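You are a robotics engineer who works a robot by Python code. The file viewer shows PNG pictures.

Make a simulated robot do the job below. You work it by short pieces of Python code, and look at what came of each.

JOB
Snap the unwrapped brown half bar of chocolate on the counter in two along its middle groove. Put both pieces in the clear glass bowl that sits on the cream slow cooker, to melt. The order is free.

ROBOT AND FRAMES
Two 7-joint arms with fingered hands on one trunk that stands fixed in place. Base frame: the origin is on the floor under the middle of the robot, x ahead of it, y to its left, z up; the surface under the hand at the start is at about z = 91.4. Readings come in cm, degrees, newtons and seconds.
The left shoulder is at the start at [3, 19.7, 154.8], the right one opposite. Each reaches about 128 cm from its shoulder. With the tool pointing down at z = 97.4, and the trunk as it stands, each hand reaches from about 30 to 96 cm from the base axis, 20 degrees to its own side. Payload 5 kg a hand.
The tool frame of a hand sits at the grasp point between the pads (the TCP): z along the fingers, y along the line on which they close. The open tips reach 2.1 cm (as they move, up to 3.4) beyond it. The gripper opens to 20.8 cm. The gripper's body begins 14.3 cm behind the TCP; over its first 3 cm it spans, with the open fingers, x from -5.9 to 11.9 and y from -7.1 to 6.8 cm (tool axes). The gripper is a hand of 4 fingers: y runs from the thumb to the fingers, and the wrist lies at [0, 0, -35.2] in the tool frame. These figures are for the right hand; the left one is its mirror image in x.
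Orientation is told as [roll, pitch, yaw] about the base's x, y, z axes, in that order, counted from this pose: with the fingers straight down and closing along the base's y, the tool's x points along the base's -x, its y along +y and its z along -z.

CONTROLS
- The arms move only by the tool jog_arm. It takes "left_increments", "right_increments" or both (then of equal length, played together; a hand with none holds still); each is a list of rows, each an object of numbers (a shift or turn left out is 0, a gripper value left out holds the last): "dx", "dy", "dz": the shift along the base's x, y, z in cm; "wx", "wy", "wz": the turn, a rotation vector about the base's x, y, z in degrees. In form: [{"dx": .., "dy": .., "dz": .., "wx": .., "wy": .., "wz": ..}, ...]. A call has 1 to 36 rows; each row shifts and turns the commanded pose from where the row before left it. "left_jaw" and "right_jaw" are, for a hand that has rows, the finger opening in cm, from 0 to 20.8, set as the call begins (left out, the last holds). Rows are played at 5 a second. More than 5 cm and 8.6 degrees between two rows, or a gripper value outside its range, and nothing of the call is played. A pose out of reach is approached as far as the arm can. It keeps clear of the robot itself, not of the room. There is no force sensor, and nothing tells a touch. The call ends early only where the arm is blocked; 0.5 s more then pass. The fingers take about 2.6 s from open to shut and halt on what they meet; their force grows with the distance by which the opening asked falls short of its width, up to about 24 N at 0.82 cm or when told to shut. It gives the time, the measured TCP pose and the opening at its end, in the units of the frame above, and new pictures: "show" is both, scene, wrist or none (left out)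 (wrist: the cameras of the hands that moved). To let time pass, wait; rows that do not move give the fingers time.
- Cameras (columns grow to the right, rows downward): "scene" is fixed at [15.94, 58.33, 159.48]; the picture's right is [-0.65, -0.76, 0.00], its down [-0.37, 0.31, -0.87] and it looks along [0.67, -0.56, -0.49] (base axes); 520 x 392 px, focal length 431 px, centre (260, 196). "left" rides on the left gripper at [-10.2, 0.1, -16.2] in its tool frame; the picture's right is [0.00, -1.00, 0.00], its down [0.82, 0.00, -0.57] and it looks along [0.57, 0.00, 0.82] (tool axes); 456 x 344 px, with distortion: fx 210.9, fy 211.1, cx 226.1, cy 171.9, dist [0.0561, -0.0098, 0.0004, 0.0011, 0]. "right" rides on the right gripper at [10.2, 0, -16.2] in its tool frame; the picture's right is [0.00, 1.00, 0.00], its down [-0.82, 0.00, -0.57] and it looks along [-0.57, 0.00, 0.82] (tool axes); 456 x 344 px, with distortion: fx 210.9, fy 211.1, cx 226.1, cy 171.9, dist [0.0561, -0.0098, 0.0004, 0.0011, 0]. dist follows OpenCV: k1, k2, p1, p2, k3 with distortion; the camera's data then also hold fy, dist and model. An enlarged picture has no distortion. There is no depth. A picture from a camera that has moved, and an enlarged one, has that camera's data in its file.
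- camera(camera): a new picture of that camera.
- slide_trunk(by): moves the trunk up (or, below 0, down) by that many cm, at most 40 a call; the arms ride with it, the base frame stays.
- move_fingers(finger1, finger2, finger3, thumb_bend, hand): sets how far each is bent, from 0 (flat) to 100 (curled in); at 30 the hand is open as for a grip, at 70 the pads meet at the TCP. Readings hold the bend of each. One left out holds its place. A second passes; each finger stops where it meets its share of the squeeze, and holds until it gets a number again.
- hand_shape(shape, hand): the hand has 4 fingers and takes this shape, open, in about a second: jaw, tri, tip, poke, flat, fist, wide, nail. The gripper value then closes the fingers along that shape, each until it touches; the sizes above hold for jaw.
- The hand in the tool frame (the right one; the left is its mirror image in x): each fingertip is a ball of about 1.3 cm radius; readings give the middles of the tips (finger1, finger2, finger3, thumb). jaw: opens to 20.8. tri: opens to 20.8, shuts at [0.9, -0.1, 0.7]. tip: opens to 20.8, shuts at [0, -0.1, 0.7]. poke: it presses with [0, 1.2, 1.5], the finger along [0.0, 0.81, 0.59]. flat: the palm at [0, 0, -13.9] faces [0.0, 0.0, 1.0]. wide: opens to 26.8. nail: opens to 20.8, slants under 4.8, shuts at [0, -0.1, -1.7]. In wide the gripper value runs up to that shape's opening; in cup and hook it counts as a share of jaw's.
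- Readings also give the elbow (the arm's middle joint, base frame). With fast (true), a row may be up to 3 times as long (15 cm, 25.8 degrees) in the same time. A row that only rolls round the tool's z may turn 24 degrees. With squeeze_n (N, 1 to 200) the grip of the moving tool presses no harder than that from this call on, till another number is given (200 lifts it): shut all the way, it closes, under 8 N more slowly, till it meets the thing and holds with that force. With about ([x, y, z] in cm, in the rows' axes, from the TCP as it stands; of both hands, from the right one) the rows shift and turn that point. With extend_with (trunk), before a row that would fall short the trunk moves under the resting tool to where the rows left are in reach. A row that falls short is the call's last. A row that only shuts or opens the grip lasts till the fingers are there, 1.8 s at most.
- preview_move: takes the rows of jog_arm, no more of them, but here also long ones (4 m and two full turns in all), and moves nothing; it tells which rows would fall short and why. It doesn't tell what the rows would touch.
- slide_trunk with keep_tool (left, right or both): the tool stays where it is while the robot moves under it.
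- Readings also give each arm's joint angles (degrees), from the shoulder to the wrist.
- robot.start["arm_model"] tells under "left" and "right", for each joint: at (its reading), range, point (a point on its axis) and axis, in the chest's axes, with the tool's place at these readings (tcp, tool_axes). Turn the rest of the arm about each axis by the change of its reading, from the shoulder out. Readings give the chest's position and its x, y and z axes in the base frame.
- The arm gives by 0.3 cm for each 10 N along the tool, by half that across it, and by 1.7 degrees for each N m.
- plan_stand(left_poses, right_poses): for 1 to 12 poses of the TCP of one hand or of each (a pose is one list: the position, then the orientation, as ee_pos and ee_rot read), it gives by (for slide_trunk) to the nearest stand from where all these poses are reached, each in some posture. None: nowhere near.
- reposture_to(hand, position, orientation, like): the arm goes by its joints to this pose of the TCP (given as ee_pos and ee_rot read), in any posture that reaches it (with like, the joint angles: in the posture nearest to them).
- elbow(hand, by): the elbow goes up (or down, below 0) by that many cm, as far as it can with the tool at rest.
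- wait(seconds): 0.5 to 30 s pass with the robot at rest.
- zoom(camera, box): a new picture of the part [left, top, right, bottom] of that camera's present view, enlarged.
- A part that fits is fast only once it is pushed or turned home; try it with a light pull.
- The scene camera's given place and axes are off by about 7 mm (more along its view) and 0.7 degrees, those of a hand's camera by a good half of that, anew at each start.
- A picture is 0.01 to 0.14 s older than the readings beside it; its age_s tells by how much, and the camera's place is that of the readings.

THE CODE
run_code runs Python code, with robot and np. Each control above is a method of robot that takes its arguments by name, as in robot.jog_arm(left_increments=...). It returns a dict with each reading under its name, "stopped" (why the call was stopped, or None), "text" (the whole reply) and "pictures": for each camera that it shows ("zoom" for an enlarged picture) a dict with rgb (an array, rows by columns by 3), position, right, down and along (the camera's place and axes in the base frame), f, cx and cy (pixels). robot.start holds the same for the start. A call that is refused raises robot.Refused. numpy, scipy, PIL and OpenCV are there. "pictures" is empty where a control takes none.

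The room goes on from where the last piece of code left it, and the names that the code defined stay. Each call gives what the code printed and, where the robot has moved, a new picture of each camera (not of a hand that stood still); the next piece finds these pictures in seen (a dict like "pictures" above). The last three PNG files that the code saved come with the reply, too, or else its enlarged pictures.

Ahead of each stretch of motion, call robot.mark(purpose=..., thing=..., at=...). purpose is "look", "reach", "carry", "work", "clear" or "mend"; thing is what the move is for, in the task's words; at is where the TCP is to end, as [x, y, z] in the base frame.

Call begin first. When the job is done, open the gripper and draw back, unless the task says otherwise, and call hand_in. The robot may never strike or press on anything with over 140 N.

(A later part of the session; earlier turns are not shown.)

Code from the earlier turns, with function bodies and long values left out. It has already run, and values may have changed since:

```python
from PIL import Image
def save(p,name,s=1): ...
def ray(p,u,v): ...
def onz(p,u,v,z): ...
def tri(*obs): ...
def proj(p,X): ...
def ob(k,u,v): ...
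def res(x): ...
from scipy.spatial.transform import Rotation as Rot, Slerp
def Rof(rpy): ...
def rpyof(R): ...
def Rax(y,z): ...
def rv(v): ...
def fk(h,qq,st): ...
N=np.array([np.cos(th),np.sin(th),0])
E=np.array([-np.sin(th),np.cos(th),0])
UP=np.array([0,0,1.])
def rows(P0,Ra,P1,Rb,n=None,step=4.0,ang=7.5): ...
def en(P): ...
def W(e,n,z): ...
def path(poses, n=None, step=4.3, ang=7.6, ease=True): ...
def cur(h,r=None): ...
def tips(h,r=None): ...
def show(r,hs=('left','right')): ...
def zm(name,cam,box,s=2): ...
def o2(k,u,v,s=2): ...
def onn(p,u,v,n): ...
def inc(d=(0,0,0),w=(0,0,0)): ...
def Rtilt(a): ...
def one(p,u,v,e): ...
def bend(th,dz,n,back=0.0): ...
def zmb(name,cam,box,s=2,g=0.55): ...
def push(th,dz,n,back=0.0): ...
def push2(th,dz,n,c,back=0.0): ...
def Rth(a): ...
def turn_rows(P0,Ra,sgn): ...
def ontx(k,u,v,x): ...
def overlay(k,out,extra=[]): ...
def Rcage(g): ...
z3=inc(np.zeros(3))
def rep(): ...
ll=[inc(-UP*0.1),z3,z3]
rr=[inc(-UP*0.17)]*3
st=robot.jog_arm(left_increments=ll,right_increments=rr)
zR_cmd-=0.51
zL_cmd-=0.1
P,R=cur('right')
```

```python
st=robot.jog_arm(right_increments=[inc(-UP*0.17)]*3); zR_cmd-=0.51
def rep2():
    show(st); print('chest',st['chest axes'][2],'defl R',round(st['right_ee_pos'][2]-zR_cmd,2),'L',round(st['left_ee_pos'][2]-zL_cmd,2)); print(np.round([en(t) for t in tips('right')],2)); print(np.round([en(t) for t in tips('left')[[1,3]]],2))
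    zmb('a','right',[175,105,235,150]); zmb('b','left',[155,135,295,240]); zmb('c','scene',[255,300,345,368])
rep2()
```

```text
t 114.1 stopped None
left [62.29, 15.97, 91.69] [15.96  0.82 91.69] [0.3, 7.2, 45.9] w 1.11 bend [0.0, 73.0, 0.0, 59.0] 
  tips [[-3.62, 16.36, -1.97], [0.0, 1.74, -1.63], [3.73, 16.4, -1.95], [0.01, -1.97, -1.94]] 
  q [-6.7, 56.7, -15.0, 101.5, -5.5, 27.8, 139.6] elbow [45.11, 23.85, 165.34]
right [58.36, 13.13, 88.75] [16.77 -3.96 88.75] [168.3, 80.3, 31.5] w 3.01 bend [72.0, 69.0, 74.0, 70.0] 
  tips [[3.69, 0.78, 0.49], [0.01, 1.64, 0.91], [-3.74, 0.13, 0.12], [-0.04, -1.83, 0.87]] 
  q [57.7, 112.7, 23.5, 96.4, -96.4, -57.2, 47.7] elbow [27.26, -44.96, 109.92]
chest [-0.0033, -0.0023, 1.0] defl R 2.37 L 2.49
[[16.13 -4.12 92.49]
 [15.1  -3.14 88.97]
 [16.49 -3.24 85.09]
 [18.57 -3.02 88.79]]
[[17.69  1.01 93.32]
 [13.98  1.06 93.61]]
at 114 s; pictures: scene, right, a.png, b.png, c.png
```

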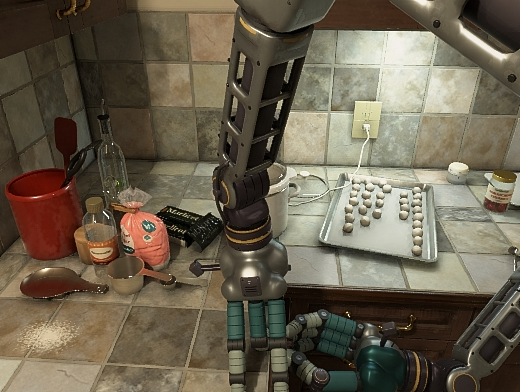

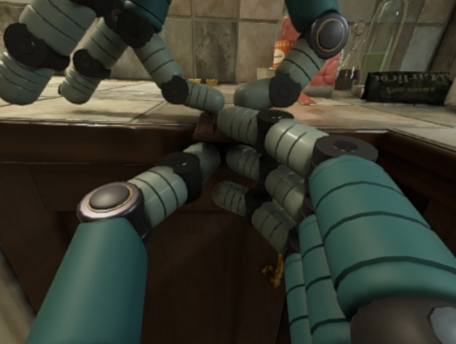

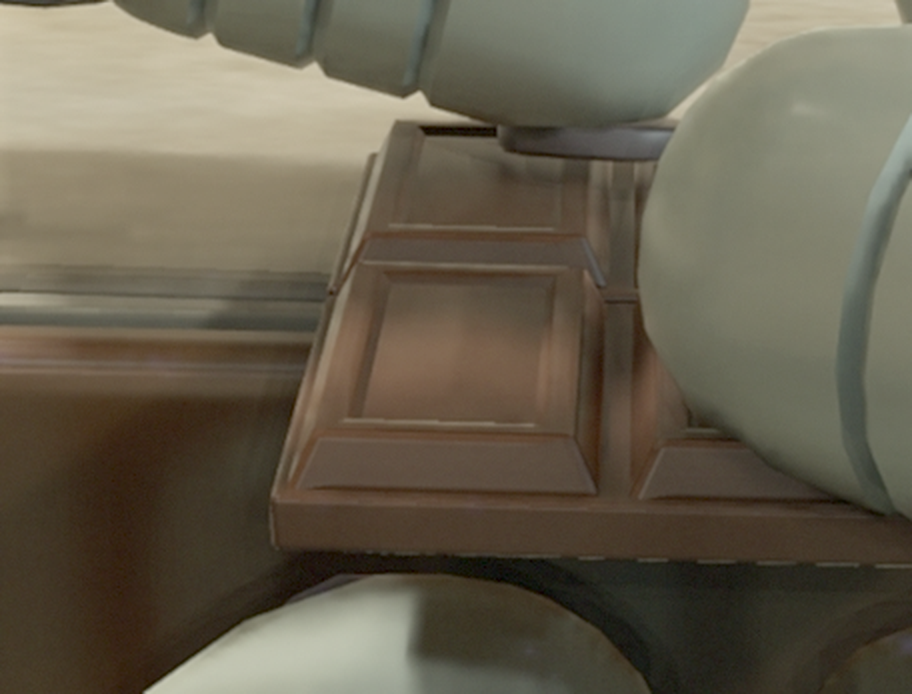

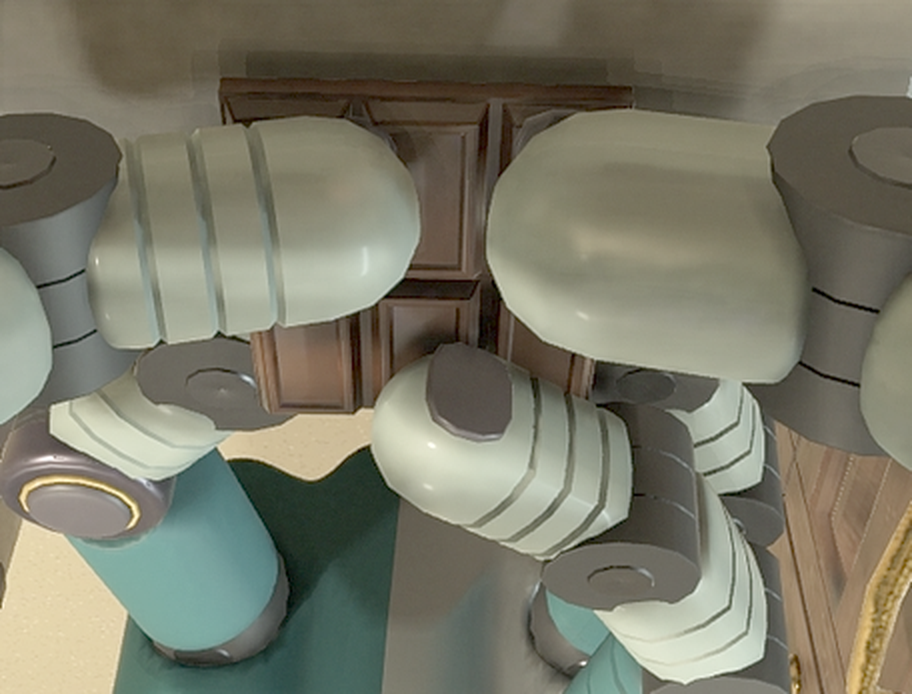

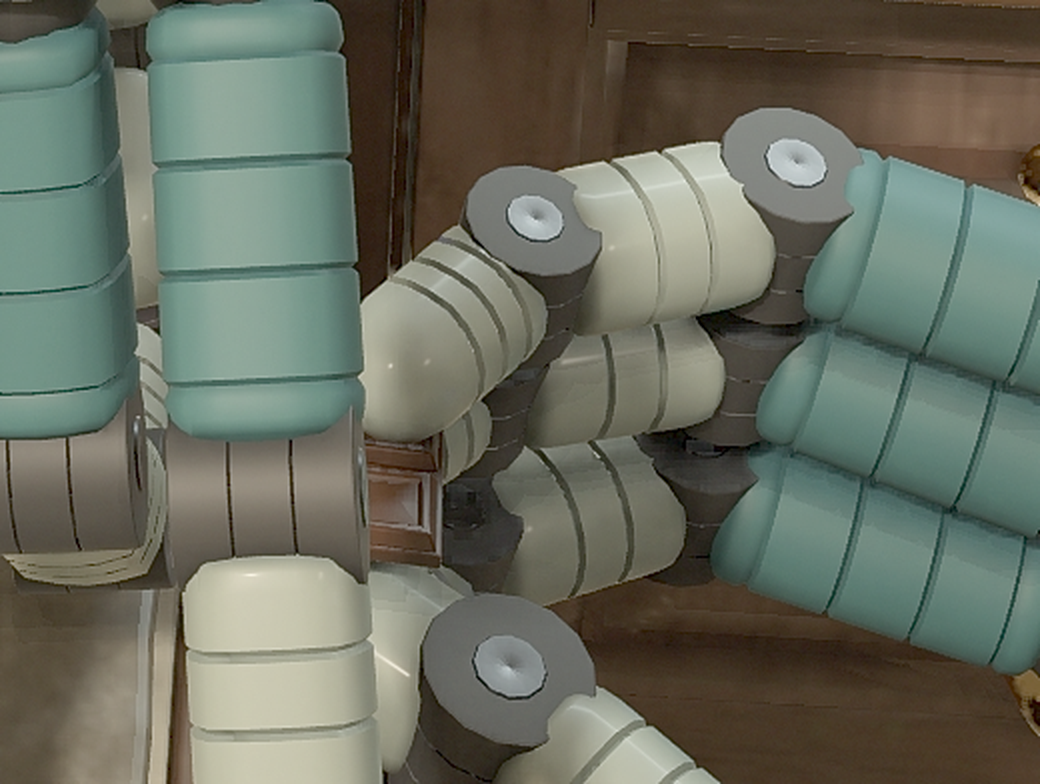

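```python
for n0 in (-1.5,):
    pts=np.array([en(onn(*o2('a',u,v),n0+dn)) for (u,v),dn in [((372,154),3.4),((329,293),0),((273,497),-3.4)]])
    print(n0,np.round(pts,2).tolist(),'tiltA',np.degrees((pts[0,2]-pts[1,2])/3.4).round(1),'tiltB',np.degrees((pts[1,2]-pts[2,2])/3.4).round(1))
st=robot.jog_arm(right_increments=[inc(UP*0.4-E*0.15)]); zR_cmd+=0.4
print(st['stopped'],st['chest axes'][2],st['left_ee_pos'],st['right_ee_pos'])
if st['stopped'] is None:
    st=robot.slide_trunk(by=-0.55); zR_cmd-=0.55; zL_cmd-=0.55
    print(st['chest position'])
rep2()
```

```text
-1.5 [[19.39, 1.9, 91.85], [19.43, -1.5, 91.62], [19.46, -4.9, 91.3]] tiltA 3.9 tiltB 5.4
None [-0.0024, -0.0022, 1.0] [62.26, 16.0, 91.77] [59.07, 12.94, 88.95]
[0.33, -0.25, 142.21]
t 115.7 stopped the arm was blocked; the commanded pose is now the measured one
left [62.63, 15.99, 92.16] [15.73  1.07 92.16] [0.9, 7.1, 46.2] w 0.54 bend [0.0, 72.0, 0.0, 59.0] 
  tips [[-3.62, 16.36, -1.97], [-0.02, 1.99, -1.11], [3.73, 16.39, -1.92], [0.05, -2.33, -1.52]] 
  q [-7.7, 55.6, -15.4, 102.1, -6.1, 28.5, 140.9] elbow [44.62, 23.57, 166.18]
right [59.2, 12.94, 89.14] [16.04 -3.51 89.14] [163.9, 80.5, 27.1] w 2.78 bend [74.0, 69.0, 74.0, 67.0] 
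  tips [[3.66, 0.26, 0.14], [0.01, 1.64, 0.91], [-3.74, 0.13, 0.12], [-0.03, -2.01, 0.32]] 
  q [58.2, 111.4, 24.0, 98.7, -95.7, -56.1, 45.9] elbow [27.09, -46.07, 110.22]
chest [0.0026, -0.0017, 1.0] defl R 2.91 L 3.51
[[15.97 -3.96 92.78]
 [14.37 -2.68 89.37]
 [15.71 -2.81 85.48]
 [18.03 -3.1  89.07]]
[[17.71  1.21 93.29]
 [13.38  1.23 93.64]]
at 116 s; pictures: scene, right, left, a.png, b.png, c.png
```

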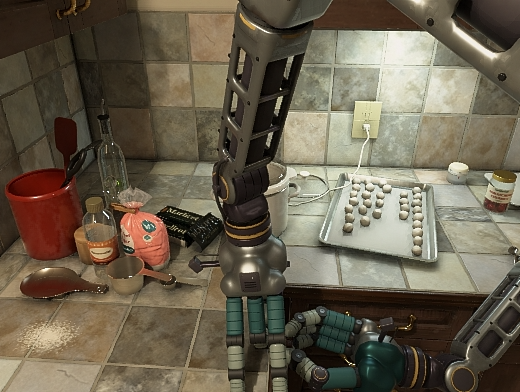

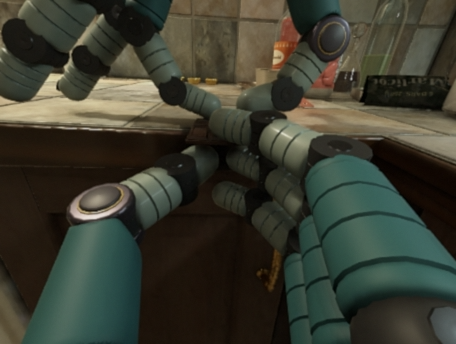

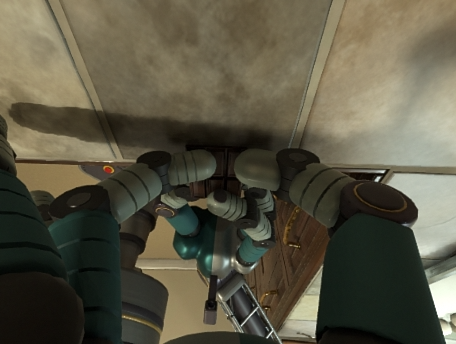

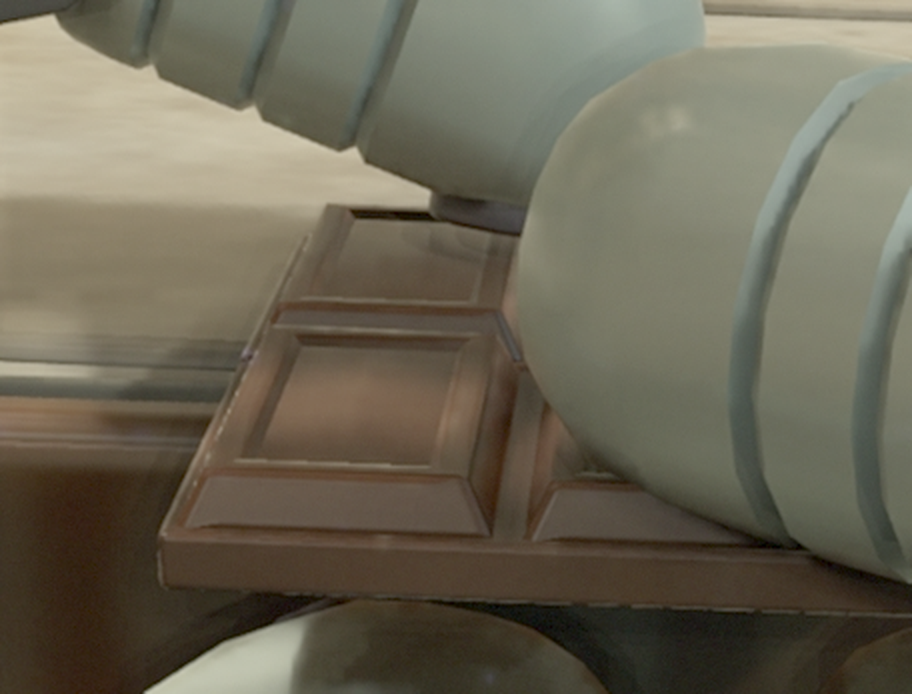

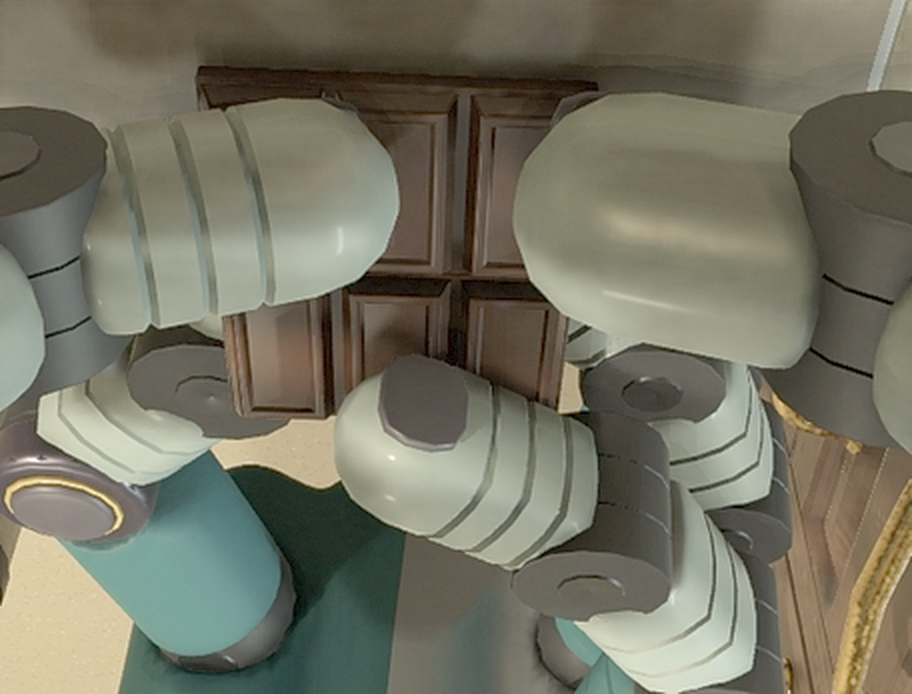

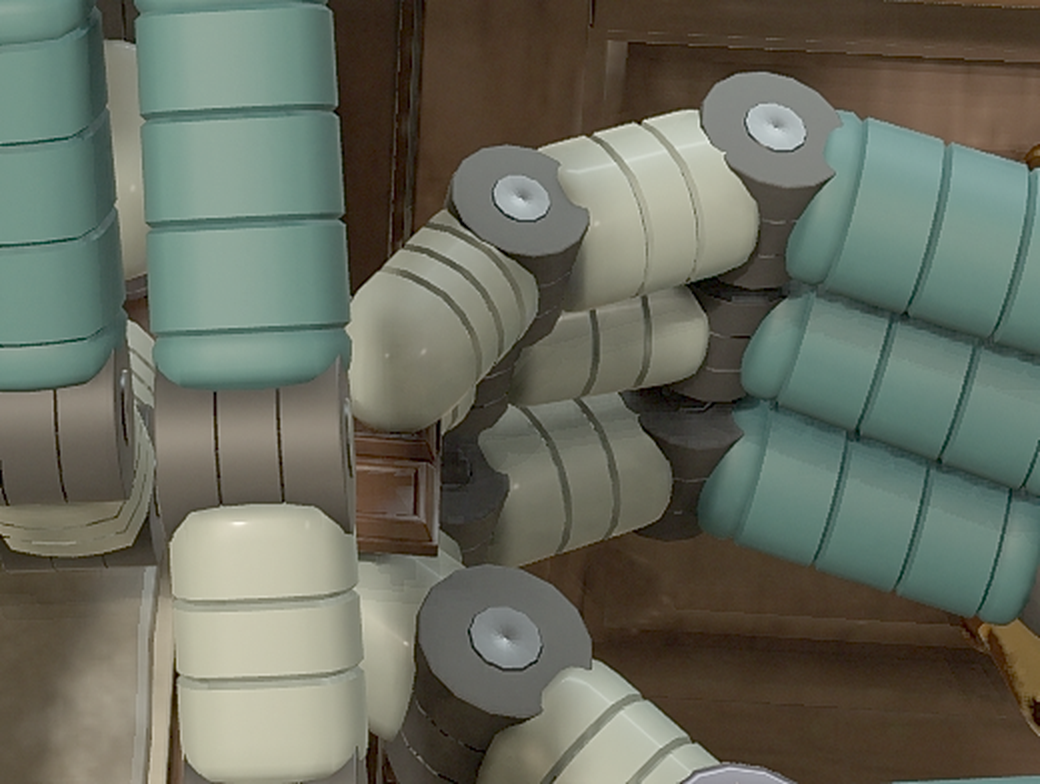

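```python
pts=np.array([en(onn(*o2('a',u,v),-1.5+dn)) for (u,v),dn in [((304,238),3.4),((244,357),0),((163,533),-3.4)]])
print(np.round(pts,2).tolist(),'tiltA',np.degrees((pts[0,2]-pts[1,2])/3.4).round(1),'tiltB',np.degrees((pts[1,2]-pts[2,2])/3.4).round(1))
print(robot.start['text'][:2500] if 'text' in robot.start else robot.start.keys())
im=Image.fromarray(np.asarray(robot.start['pictures']['scene']['rgb'])); im.resize((1040,784),Image.LANCZOS).save('s0.png')
im=Image.fromarray(np.asarray(robot.start['pictures']['left']['rgb'])); im.resize((912,688),Image.LANCZOS).save('l0.png')
im=Image.fromarray(np.asarray(robot.start['pictures']['right']['rgb'])); im.resize((912,688),Image.LANCZOS).save('r0.png')
```

```text
[[19.26, 1.9, 91.76], [19.33, -1.5, 91.76], [19.39, -4.9, 91.69]] tiltA -0.0 tiltB 1.2
time_s: 0.0
left_ee_pos: [64.37, 39.06, 139.82]
left_ee_rot: [0.0, 0.1, -0.1]
left_grip_width: 20.79
left_shape: jaw
left_bend: [30.0, 30.0, 30.0, 30.0]
left_fingertips: [[-3.72, 11.66, 0.78], [-0.06, 11.69, 0.79], [3.69, 11.72, 0.82], [-0.07, -11.99, 0.59]]
left_joint angles: [10.5, 20.6, 0.3, 97.7, -23.0, 59.9, 91.1]
left_elbow: [23.54, 38.11, 194.3]
right_ee_pos: [69.66, -28.25, 130.34]
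right_ee_rot: [0.0, 0.1, 0.0]
right_grip_width: 20.77
right_shape: jaw
right_bend: [30.0, 30.0, 30.0, 30.0]
right_fingertips: [[3.75, 11.56, 0.87], [0.0, 11.56, 0.95], [-3.66, 11.65, 0.91], [0.04, -11.86, 0.59]]
right_joint angles: [2.2, 32.6, -2.0, 96.7, -24.4, 51.8, -78.6]
right_elbow: [32.39, -33.96, 189.99]
trunk travel left (down, up): [-40.0, 9.0]
chest position: [0.48, 0.07, 154.66]
chest axes: [[1.0, 0.0002, -0.004], [-0.0002, 1.0, -0.0004], [0.004, 0.0004, 1.0]]
at 116 s; pictures: s0.png, l0.png, r0.png
```

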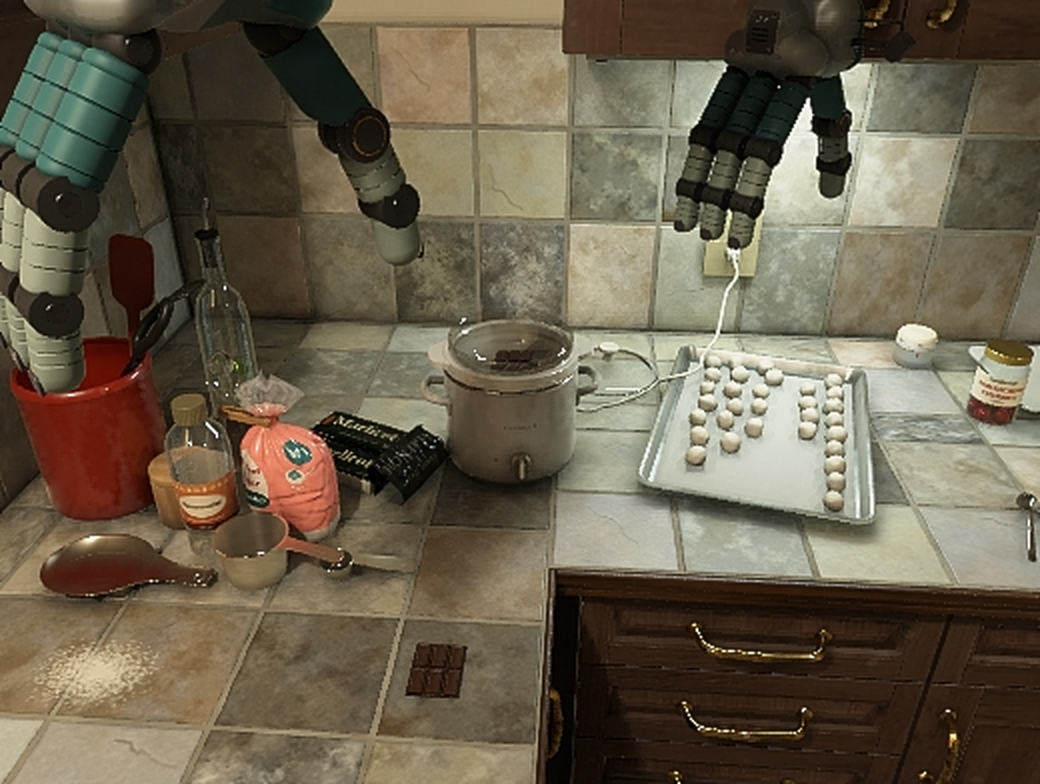

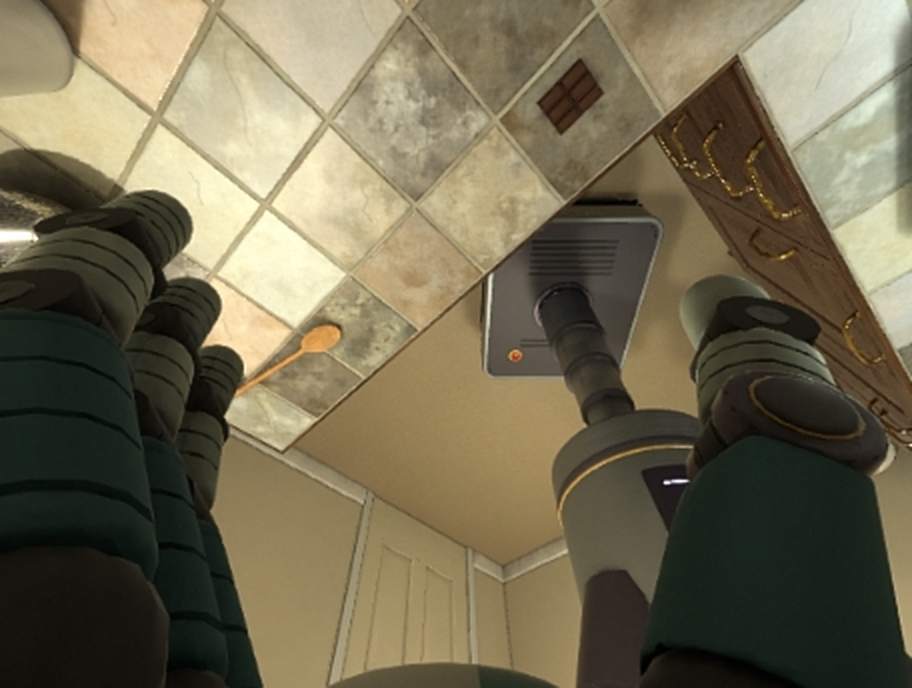

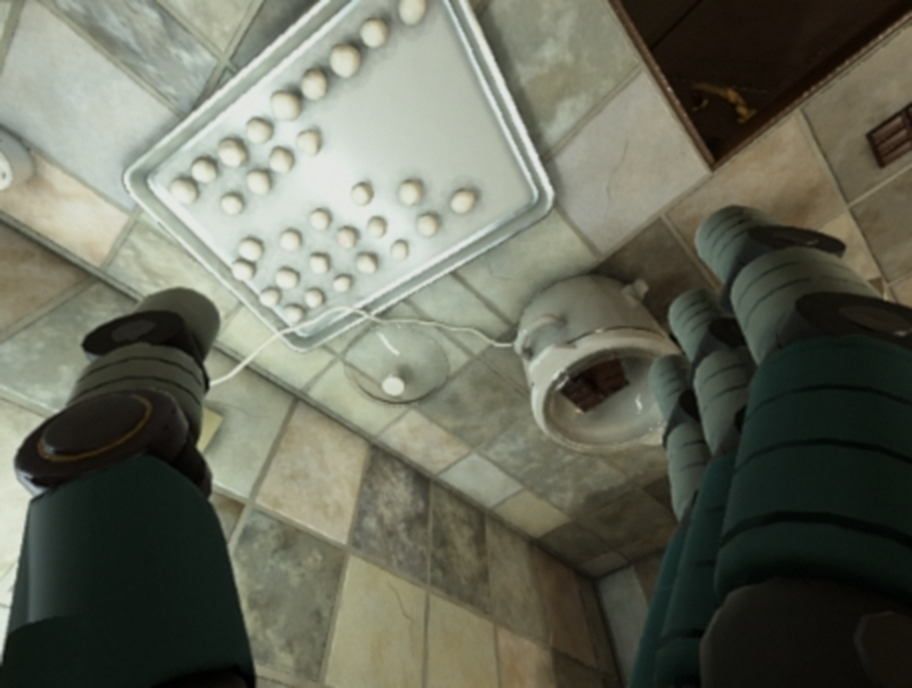

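```python
P,R=cur('right');T=tips('right');C=(T[1]+T[3])/2
Rk=rv(E*11.5);C1=C+UP*1.05+E*0.25-N*0.1
P1=C1+Rk@(P-C)
robot.mark(purpose='mend',thing='half bar of chocolate',at=[float(x) for x in P1])
rr=rows(P,R,P1,Rk@R,n=4)
for r,k in zip(rr,(0.25,0.05,-0.15,-0.15)): r['dz']+=k
st=robot.jog_arm(right_increments=rr); zR_cmd=P1[2]-0.3; zL_cmd=91.6
print(st['stopped'])
st=robot.move_fingers(finger1=76.5,hand='right')
def rep3():
    show(st); print('chest',st['chest axes'][2],'defl R',round(st['right_ee_pos'][2]-zR_cmd,2),'L',round(st['left_ee_pos'][2]-zL_cmd,2)); print(np.round([en(t) for t in tips('right')],2)); print(np.round([en(t) for t in tips('left')[[1,3]]],2))
    zmb('a','right',[165,95,295,193]); zmb('b','left',[155,135,295,240]); zmb('c','scene',[255,300,345,368])
rep3()
```

```text
None
t 118.3 stopped None
left [62.69, 16.05, 91.64] [15.73  1.16 91.64] [0.5, 7.5, 46.2] w 1.11 bend [0.0, 73.0, 0.0, 59.0] 
  tips [[-3.62, 16.36, -1.97], [0.03, 1.89, -1.62], [3.73, 16.39, -1.92], [-0.01, -2.05, -1.92]] 
  q [-6.9, 55.9, -14.8, 102.1, -6.0, 28.0, 140.3] elbow [44.59, 23.85, 165.84]
right [58.64, 13.23, 89.73] [16.64 -3.69 89.73] [48.4, 86.4, -88.4] w 2.63 bend [76.0, 69.0, 74.0, 68.0] 
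  tips [[3.69, -0.42, -0.41], [0.01, 1.64, 0.91], [-3.74, 0.13, 0.12], [-0.09, -1.96, 0.59]] 
  q [60.6, 107.3, 26.9, 110.1, -77.9, -45.7, 29.7] elbow [26.54, -49.05, 112.81]
chest [0.003, -0.0005, 1.0] defl R -0.28 L 0.04
[[17.25 -3.93 93.41]
 [14.97 -2.85 89.78]
 [16.34 -3.74 86.  ]
 [18.57 -3.03 89.52]]
[[17.61  1.32 93.27]
 [13.67  1.44 93.52]]
at 118 s; pictures: scene, right, left, a.png, b.png, c.png
```

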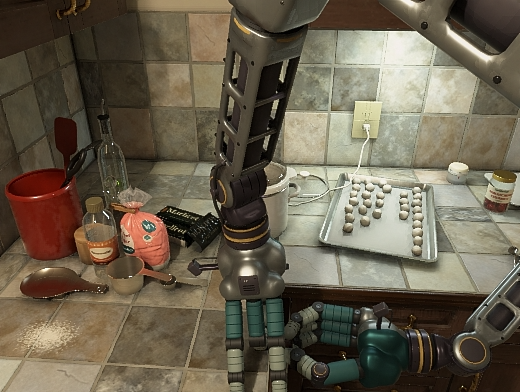

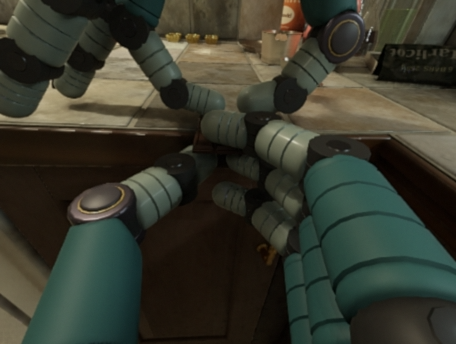

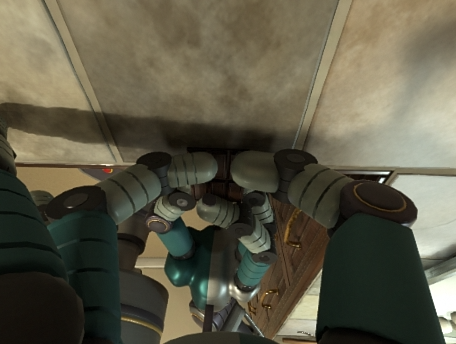

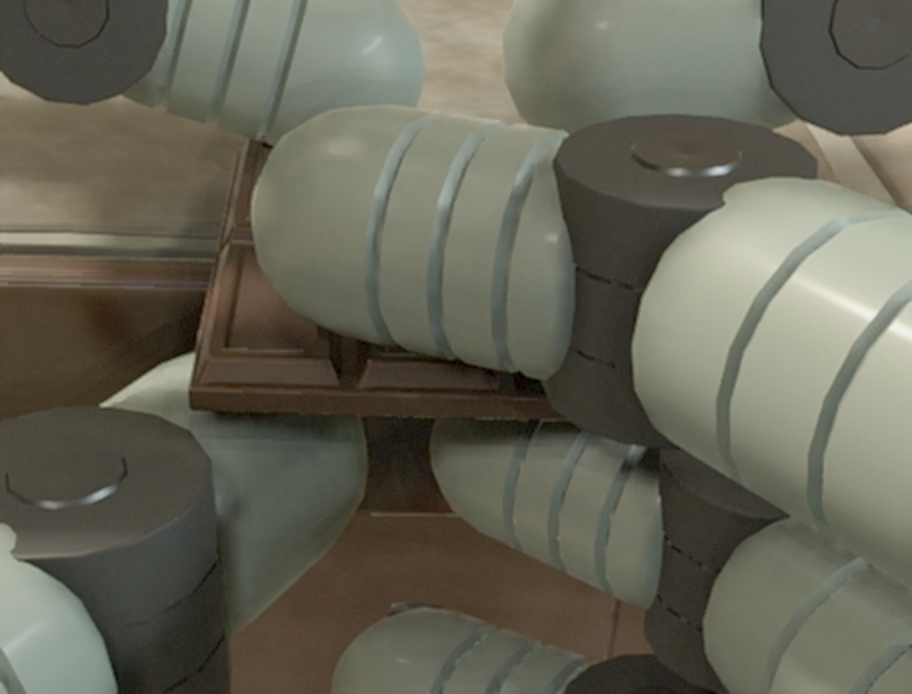

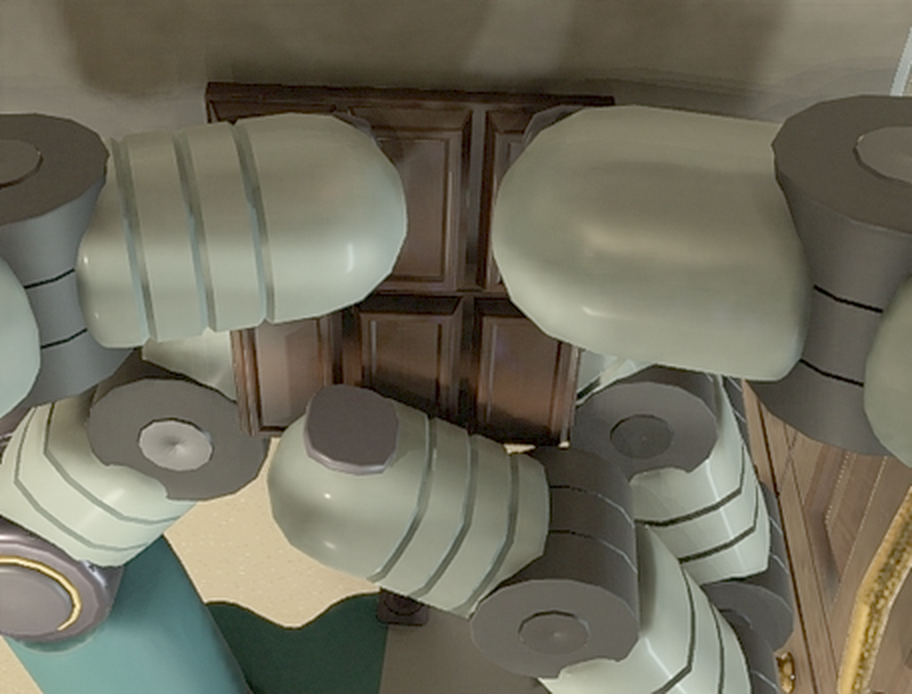

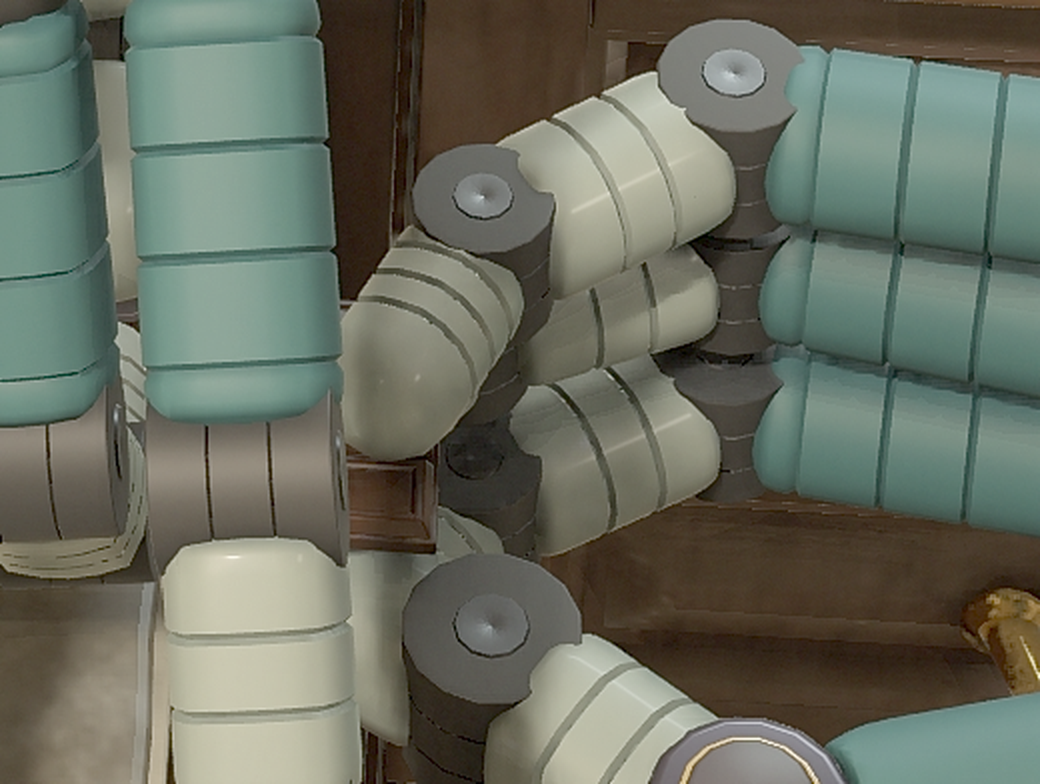

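```python
PL,RL=cur('left')
Rv=Rof([0,0,45.7])
wl=Rot.from_matrix(Rv@RL.T).as_rotvec(degrees=True); print(wl)
dh=W(16.55,-0.72,0)-W(*en(PL)[:2],0)
ll=[inc(UP*0.9),inc(UP*0.9+dh*0.1,wl*0.2),inc(dh*0.45+UP*0.1,wl*0.4),inc(dh*0.45-UP*0.2,wl*0.4),inc(-UP*0.5),inc(-UP*0.4)]
rr=[inc(UP*0.15),inc(UP*0.15)]+[z3]*4
print(robot.preview_move(left_increments=ll,right_increments=rr)['text'][:400])
robot.mark(purpose='reach',thing='half bar of chocolate',at=[float(x) for x in W(16.55,-0.72,91.8)])
st=robot.jog_arm(left_increments=ll,right_increments=rr); zR_cmd=89.73+0.3; zL_cmd=90.7+0.8
rep3()
```

```text
[ 5.04 -5.57 -0.47]
every row is in reach
left fingertips at the last pose, as now bent (base frame): [[51.7, 29.6, 94.1], [59.5, 16.8, 93.7], [46.5, 24.3, 94.0], [62.3, 14.0, 94.0]]
right fingertips at the last pose, as now bent (base frame): [[58.0, 13.6, 93.7], [60.3, 12.8, 90.1], [58.7, 13.1, 86.3], [57.7, 15.2, 89.9]]
t 119.9 stopped None
left [60.86, 15.32, 91.96] [16.52 -0.65 91.96] [-0.1, -0.3, 45.5] w 0.99 bend [0.0, 73.0, 0.0, 59.0] 
  tips [[-3.62, 16.36, -1.97], [-0.02, 1.82, -1.53], [3.73, 16.39, -1.92], [0.02, -2.03, -1.76]] 
  q [-17.0, 55.4, -22.1, 111.0, -7.3, 16.8, 146.3] elbow [43.17, 17.65, 168.63]
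right [58.55, 13.29, 90.02] [16.75 -3.71 90.02] [48.5, 86.6, -88.3] w 2.68 bend [76.0, 69.0, 74.0, 69.0] 
  tips [[3.69, -0.42, -0.41], [0.01, 1.64, 0.91], [-3.74, 0.13, 0.12], [-0.09, -1.96, 0.59]] 
  q [60.6, 107.0, 27.0, 110.6, -77.6, -45.7, 29.4] elbow [26.75, -49.24, 112.94]
chest [0.0034, -0.0006, 1.0] defl R -0.01 L 0.46
[[17.34 -3.96 93.7 ]
 [15.08 -2.87 90.07]
 [16.45 -3.75 86.29]
 [18.68 -3.05 89.82]]
[[18.35 -0.64 93.49]
 [14.5  -0.68 93.72]]
at 120 s; pictures: scene, right, left, a.png, b.png, c.png
```

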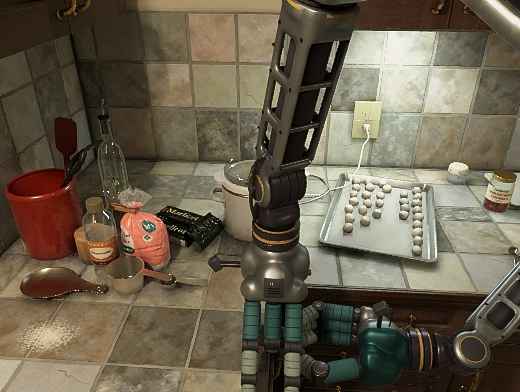

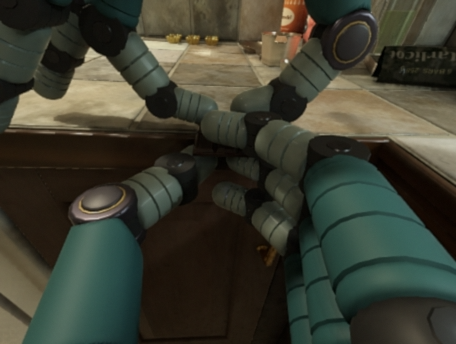

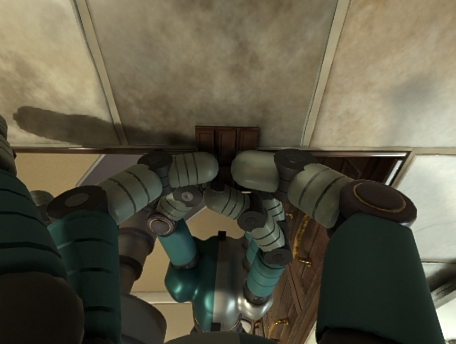

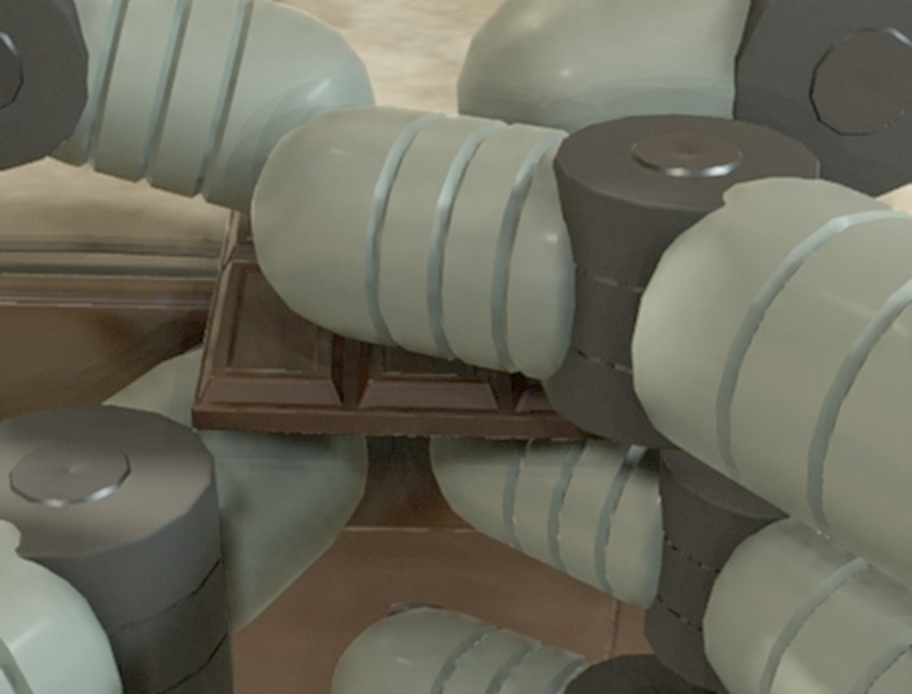

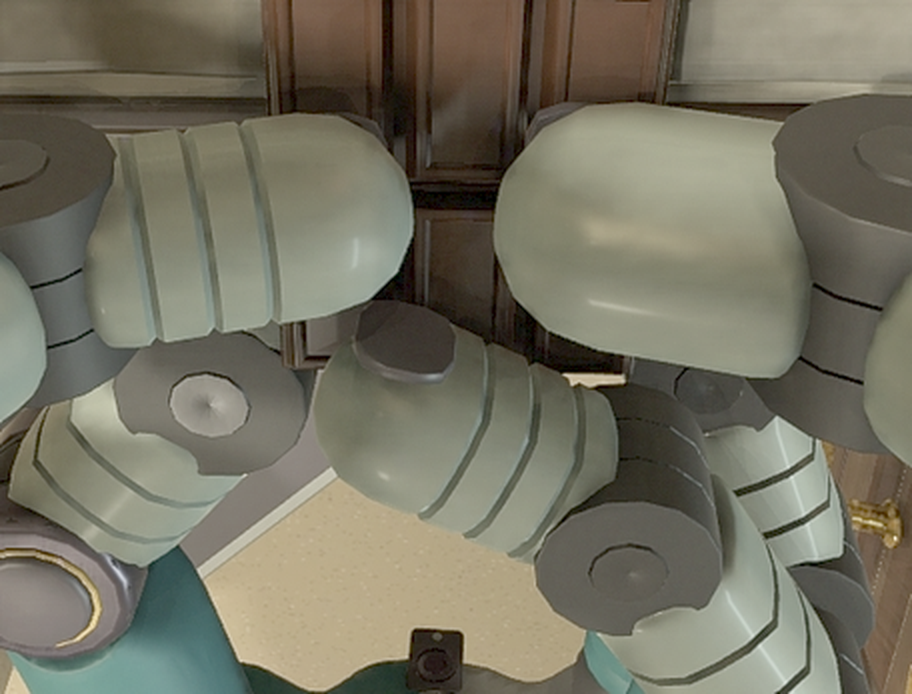

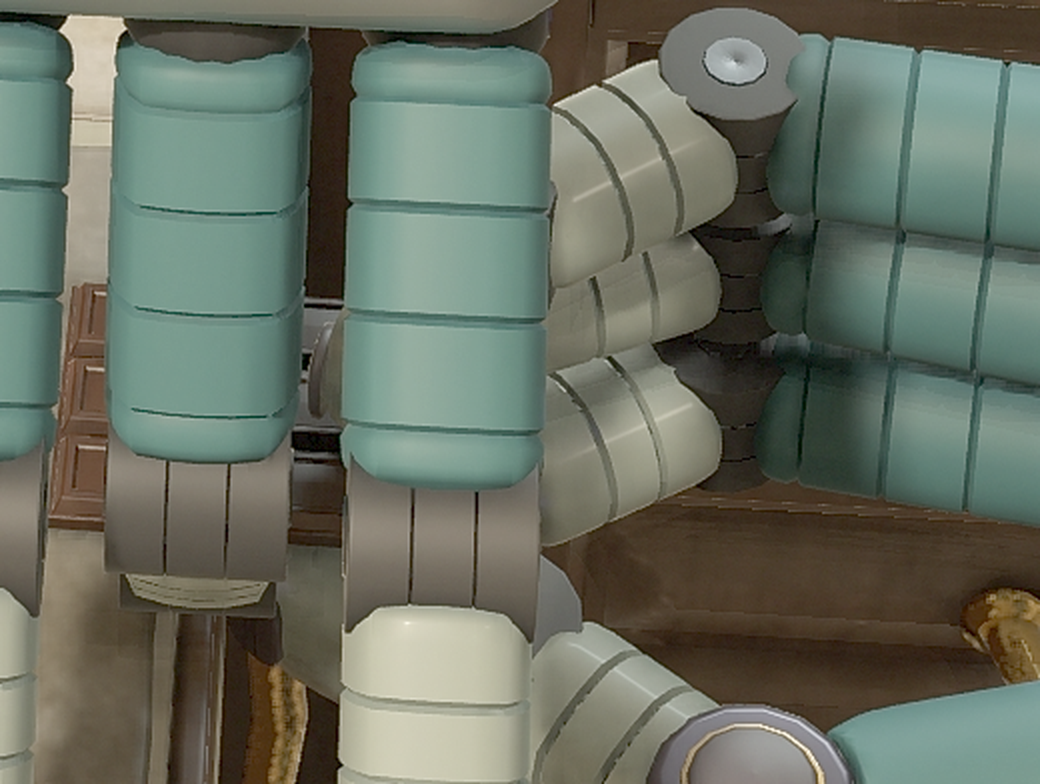

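```python
robot.mark(purpose='work',thing='half bar of chocolate',at=[float(x) for x in W(16.75,-3.7,91)])
ll=[inc(-UP*0.5)]*4+[z3]*3
rr=[z3,z3]+[inc(UP*0.26)]*5
st=robot.jog_arm(left_increments=ll,right_increments=rr); zR_cmd+=1.3; zL_cmd-=2.0
rep3()
```

```text
t 121.8 stopped None
left [60.94, 15.32, 91.64] [16.47 -0.59 91.64] [-0.2, -0.1, 45.4] w 1.23 bend [0.0, 73.0, 0.0, 59.0] 
  tips [[-3.62, 16.36, -1.97], [0.08, 1.69, -1.78], [3.73, 16.39, -1.92], [-0.04, -1.79, -2.08]] 
  q [-16.5, 56.0, -21.8, 110.2, -6.8, 17.0, 145.7] elbow [43.4, 18.06, 168.27]
right [58.68, 13.23, 90.65] [16.61 -3.67 90.65] [45.5, 86.3, -91.5] w 2.67 bend [76.0, 69.0, 74.0, 68.0] 
  tips [[3.69, -0.42, -0.41], [0.02, 1.49, 0.85], [-3.74, 0.13, 0.12], [-0.02, -2.15, 0.54]] 
  q [60.4, 106.5, 27.4, 111.8, -75.9, -45.5, 28.0] elbow [26.51, -49.48, 113.1]
chest [0.0026, -0.0007, 1.0] defl R -0.68 L 2.14
[[17.21 -3.88 94.33]
 [15.09 -2.88 90.7 ]
 [16.31 -3.73 86.92]
 [18.74 -3.04 90.51]]
[[18.16 -0.67 93.41]
 [14.68 -0.56 93.73]]
at 122 s; pictures: scene, right, left, a.png, b.png, c.png
```

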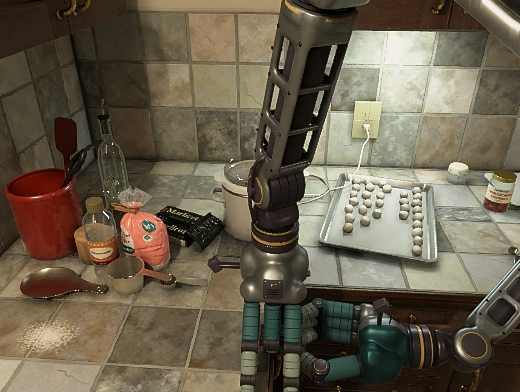

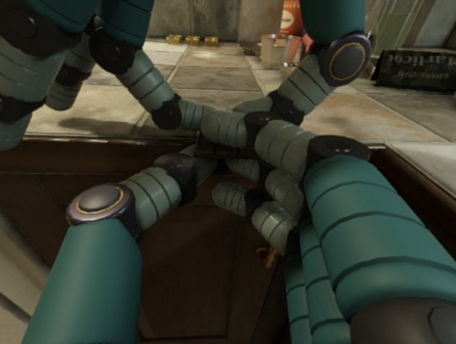

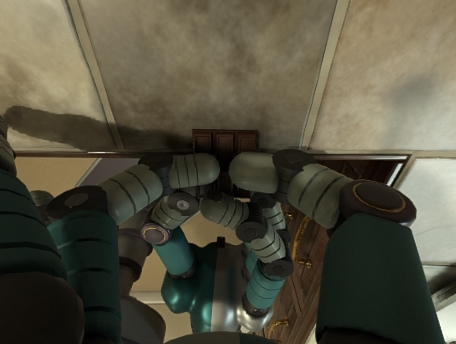

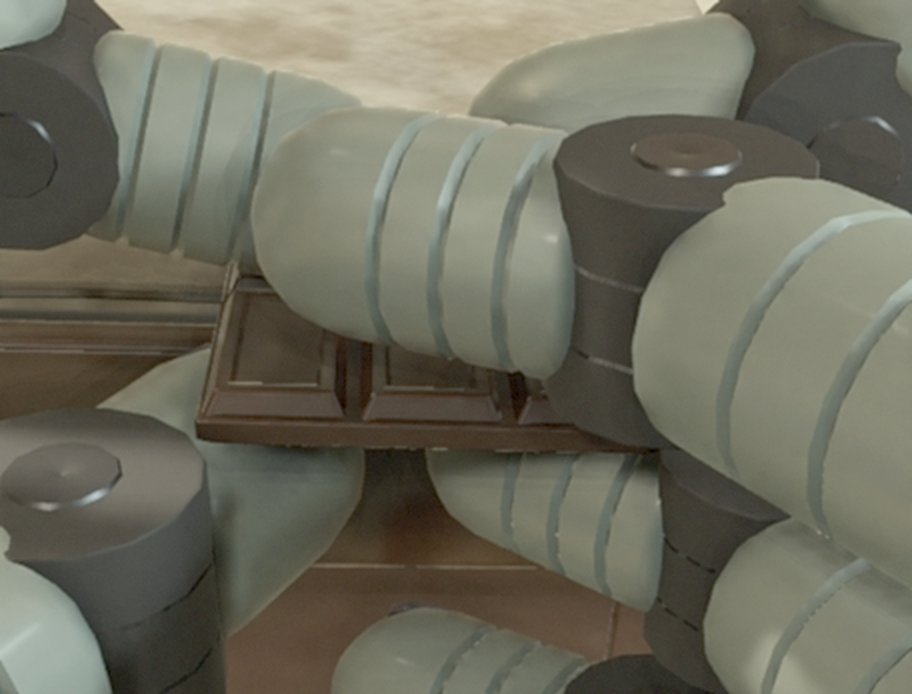

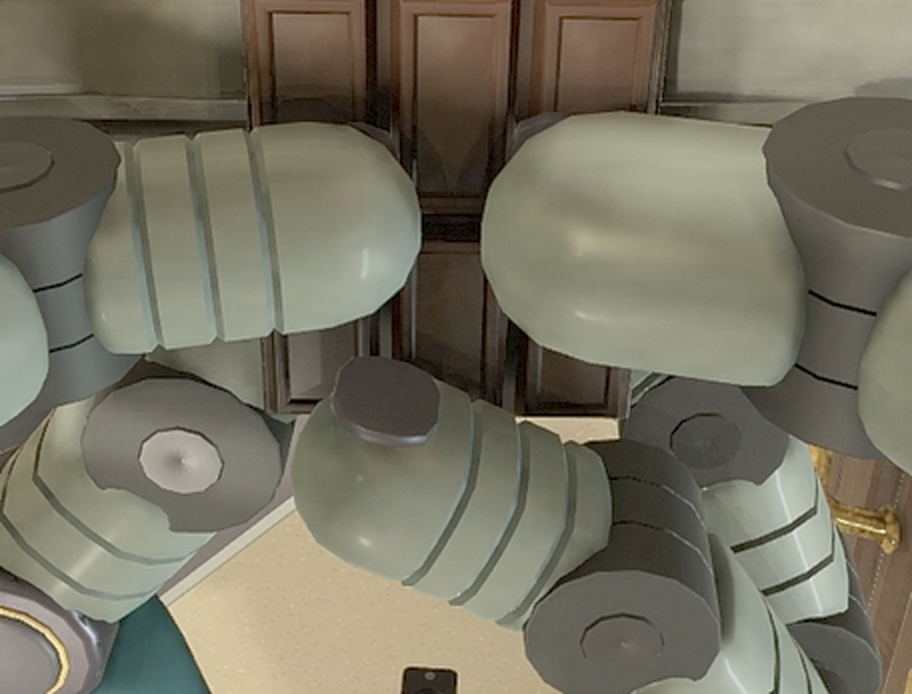

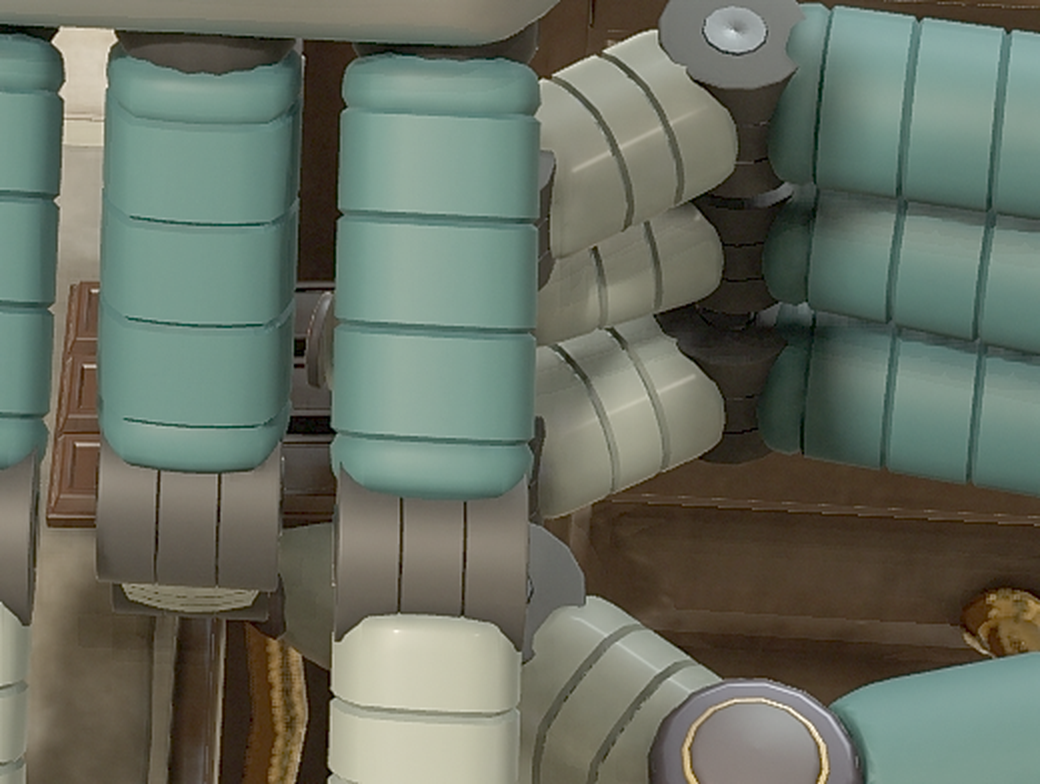

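```python
P,R=cur('right');T=tips('right');C=(T[1]+T[3])/2
Rk=rv(E*3.5);C1=C-UP*0.35-N*0.1
P1=C1+Rk@(P-C)
rr=rows(P,R,P1,Rk@R,n=4)
ll=[inc(-UP*0.14)]*4
st=robot.jog_arm(left_increments=ll,right_increments=rr); zR_cmd+=P1[2]-P[2]; zL_cmd-=0.56
rep3()
```

```text
t 123.1 stopped None
left [60.91, 15.31, 91.6] [16.48 -0.62 91.6 ] [-0.2, -0.1, 45.6] w 1.05 bend [0.0, 73.0, 0.0, 60.0] 
  tips [[-3.62, 16.36, -1.97], [-0.06, 1.59, -1.73], [3.73, 16.39, -1.92], [-0.04, -1.79, -2.08]] 
  q [-16.5, 56.1, -21.9, 110.2, -6.7, 16.8, 145.6] elbow [43.78, 18.02, 167.81]
right [58.59, 13.12, 90.44] [16.6  -3.81 90.44] [22.7, 83.6, -114.2] w 2.67 bend [76.0, 69.0, 74.0, 69.0] 
  tips [[3.69, -0.42, -0.41], [0.11, 1.6, 0.87], [-3.74, 0.13, 0.12], [0.05, -1.98, 0.57]] 
  q [59.8, 105.1, 27.9, 114.1, -69.2, -44.5, 23.4] elbow [27.77, -49.91, 114.32]
chest [0.0017, -0.0008, 1.0] defl R -0.58 L 2.66
[[17.18 -3.81 94.13]
 [14.97 -3.   90.53]
 [16.32 -4.08 86.72]
 [18.55 -3.16 90.35]]
[[18.08 -0.57 93.32]
 [14.7  -0.58 93.69]]
at 123 s; pictures: scene, right, a.png, b.png, c.png
```

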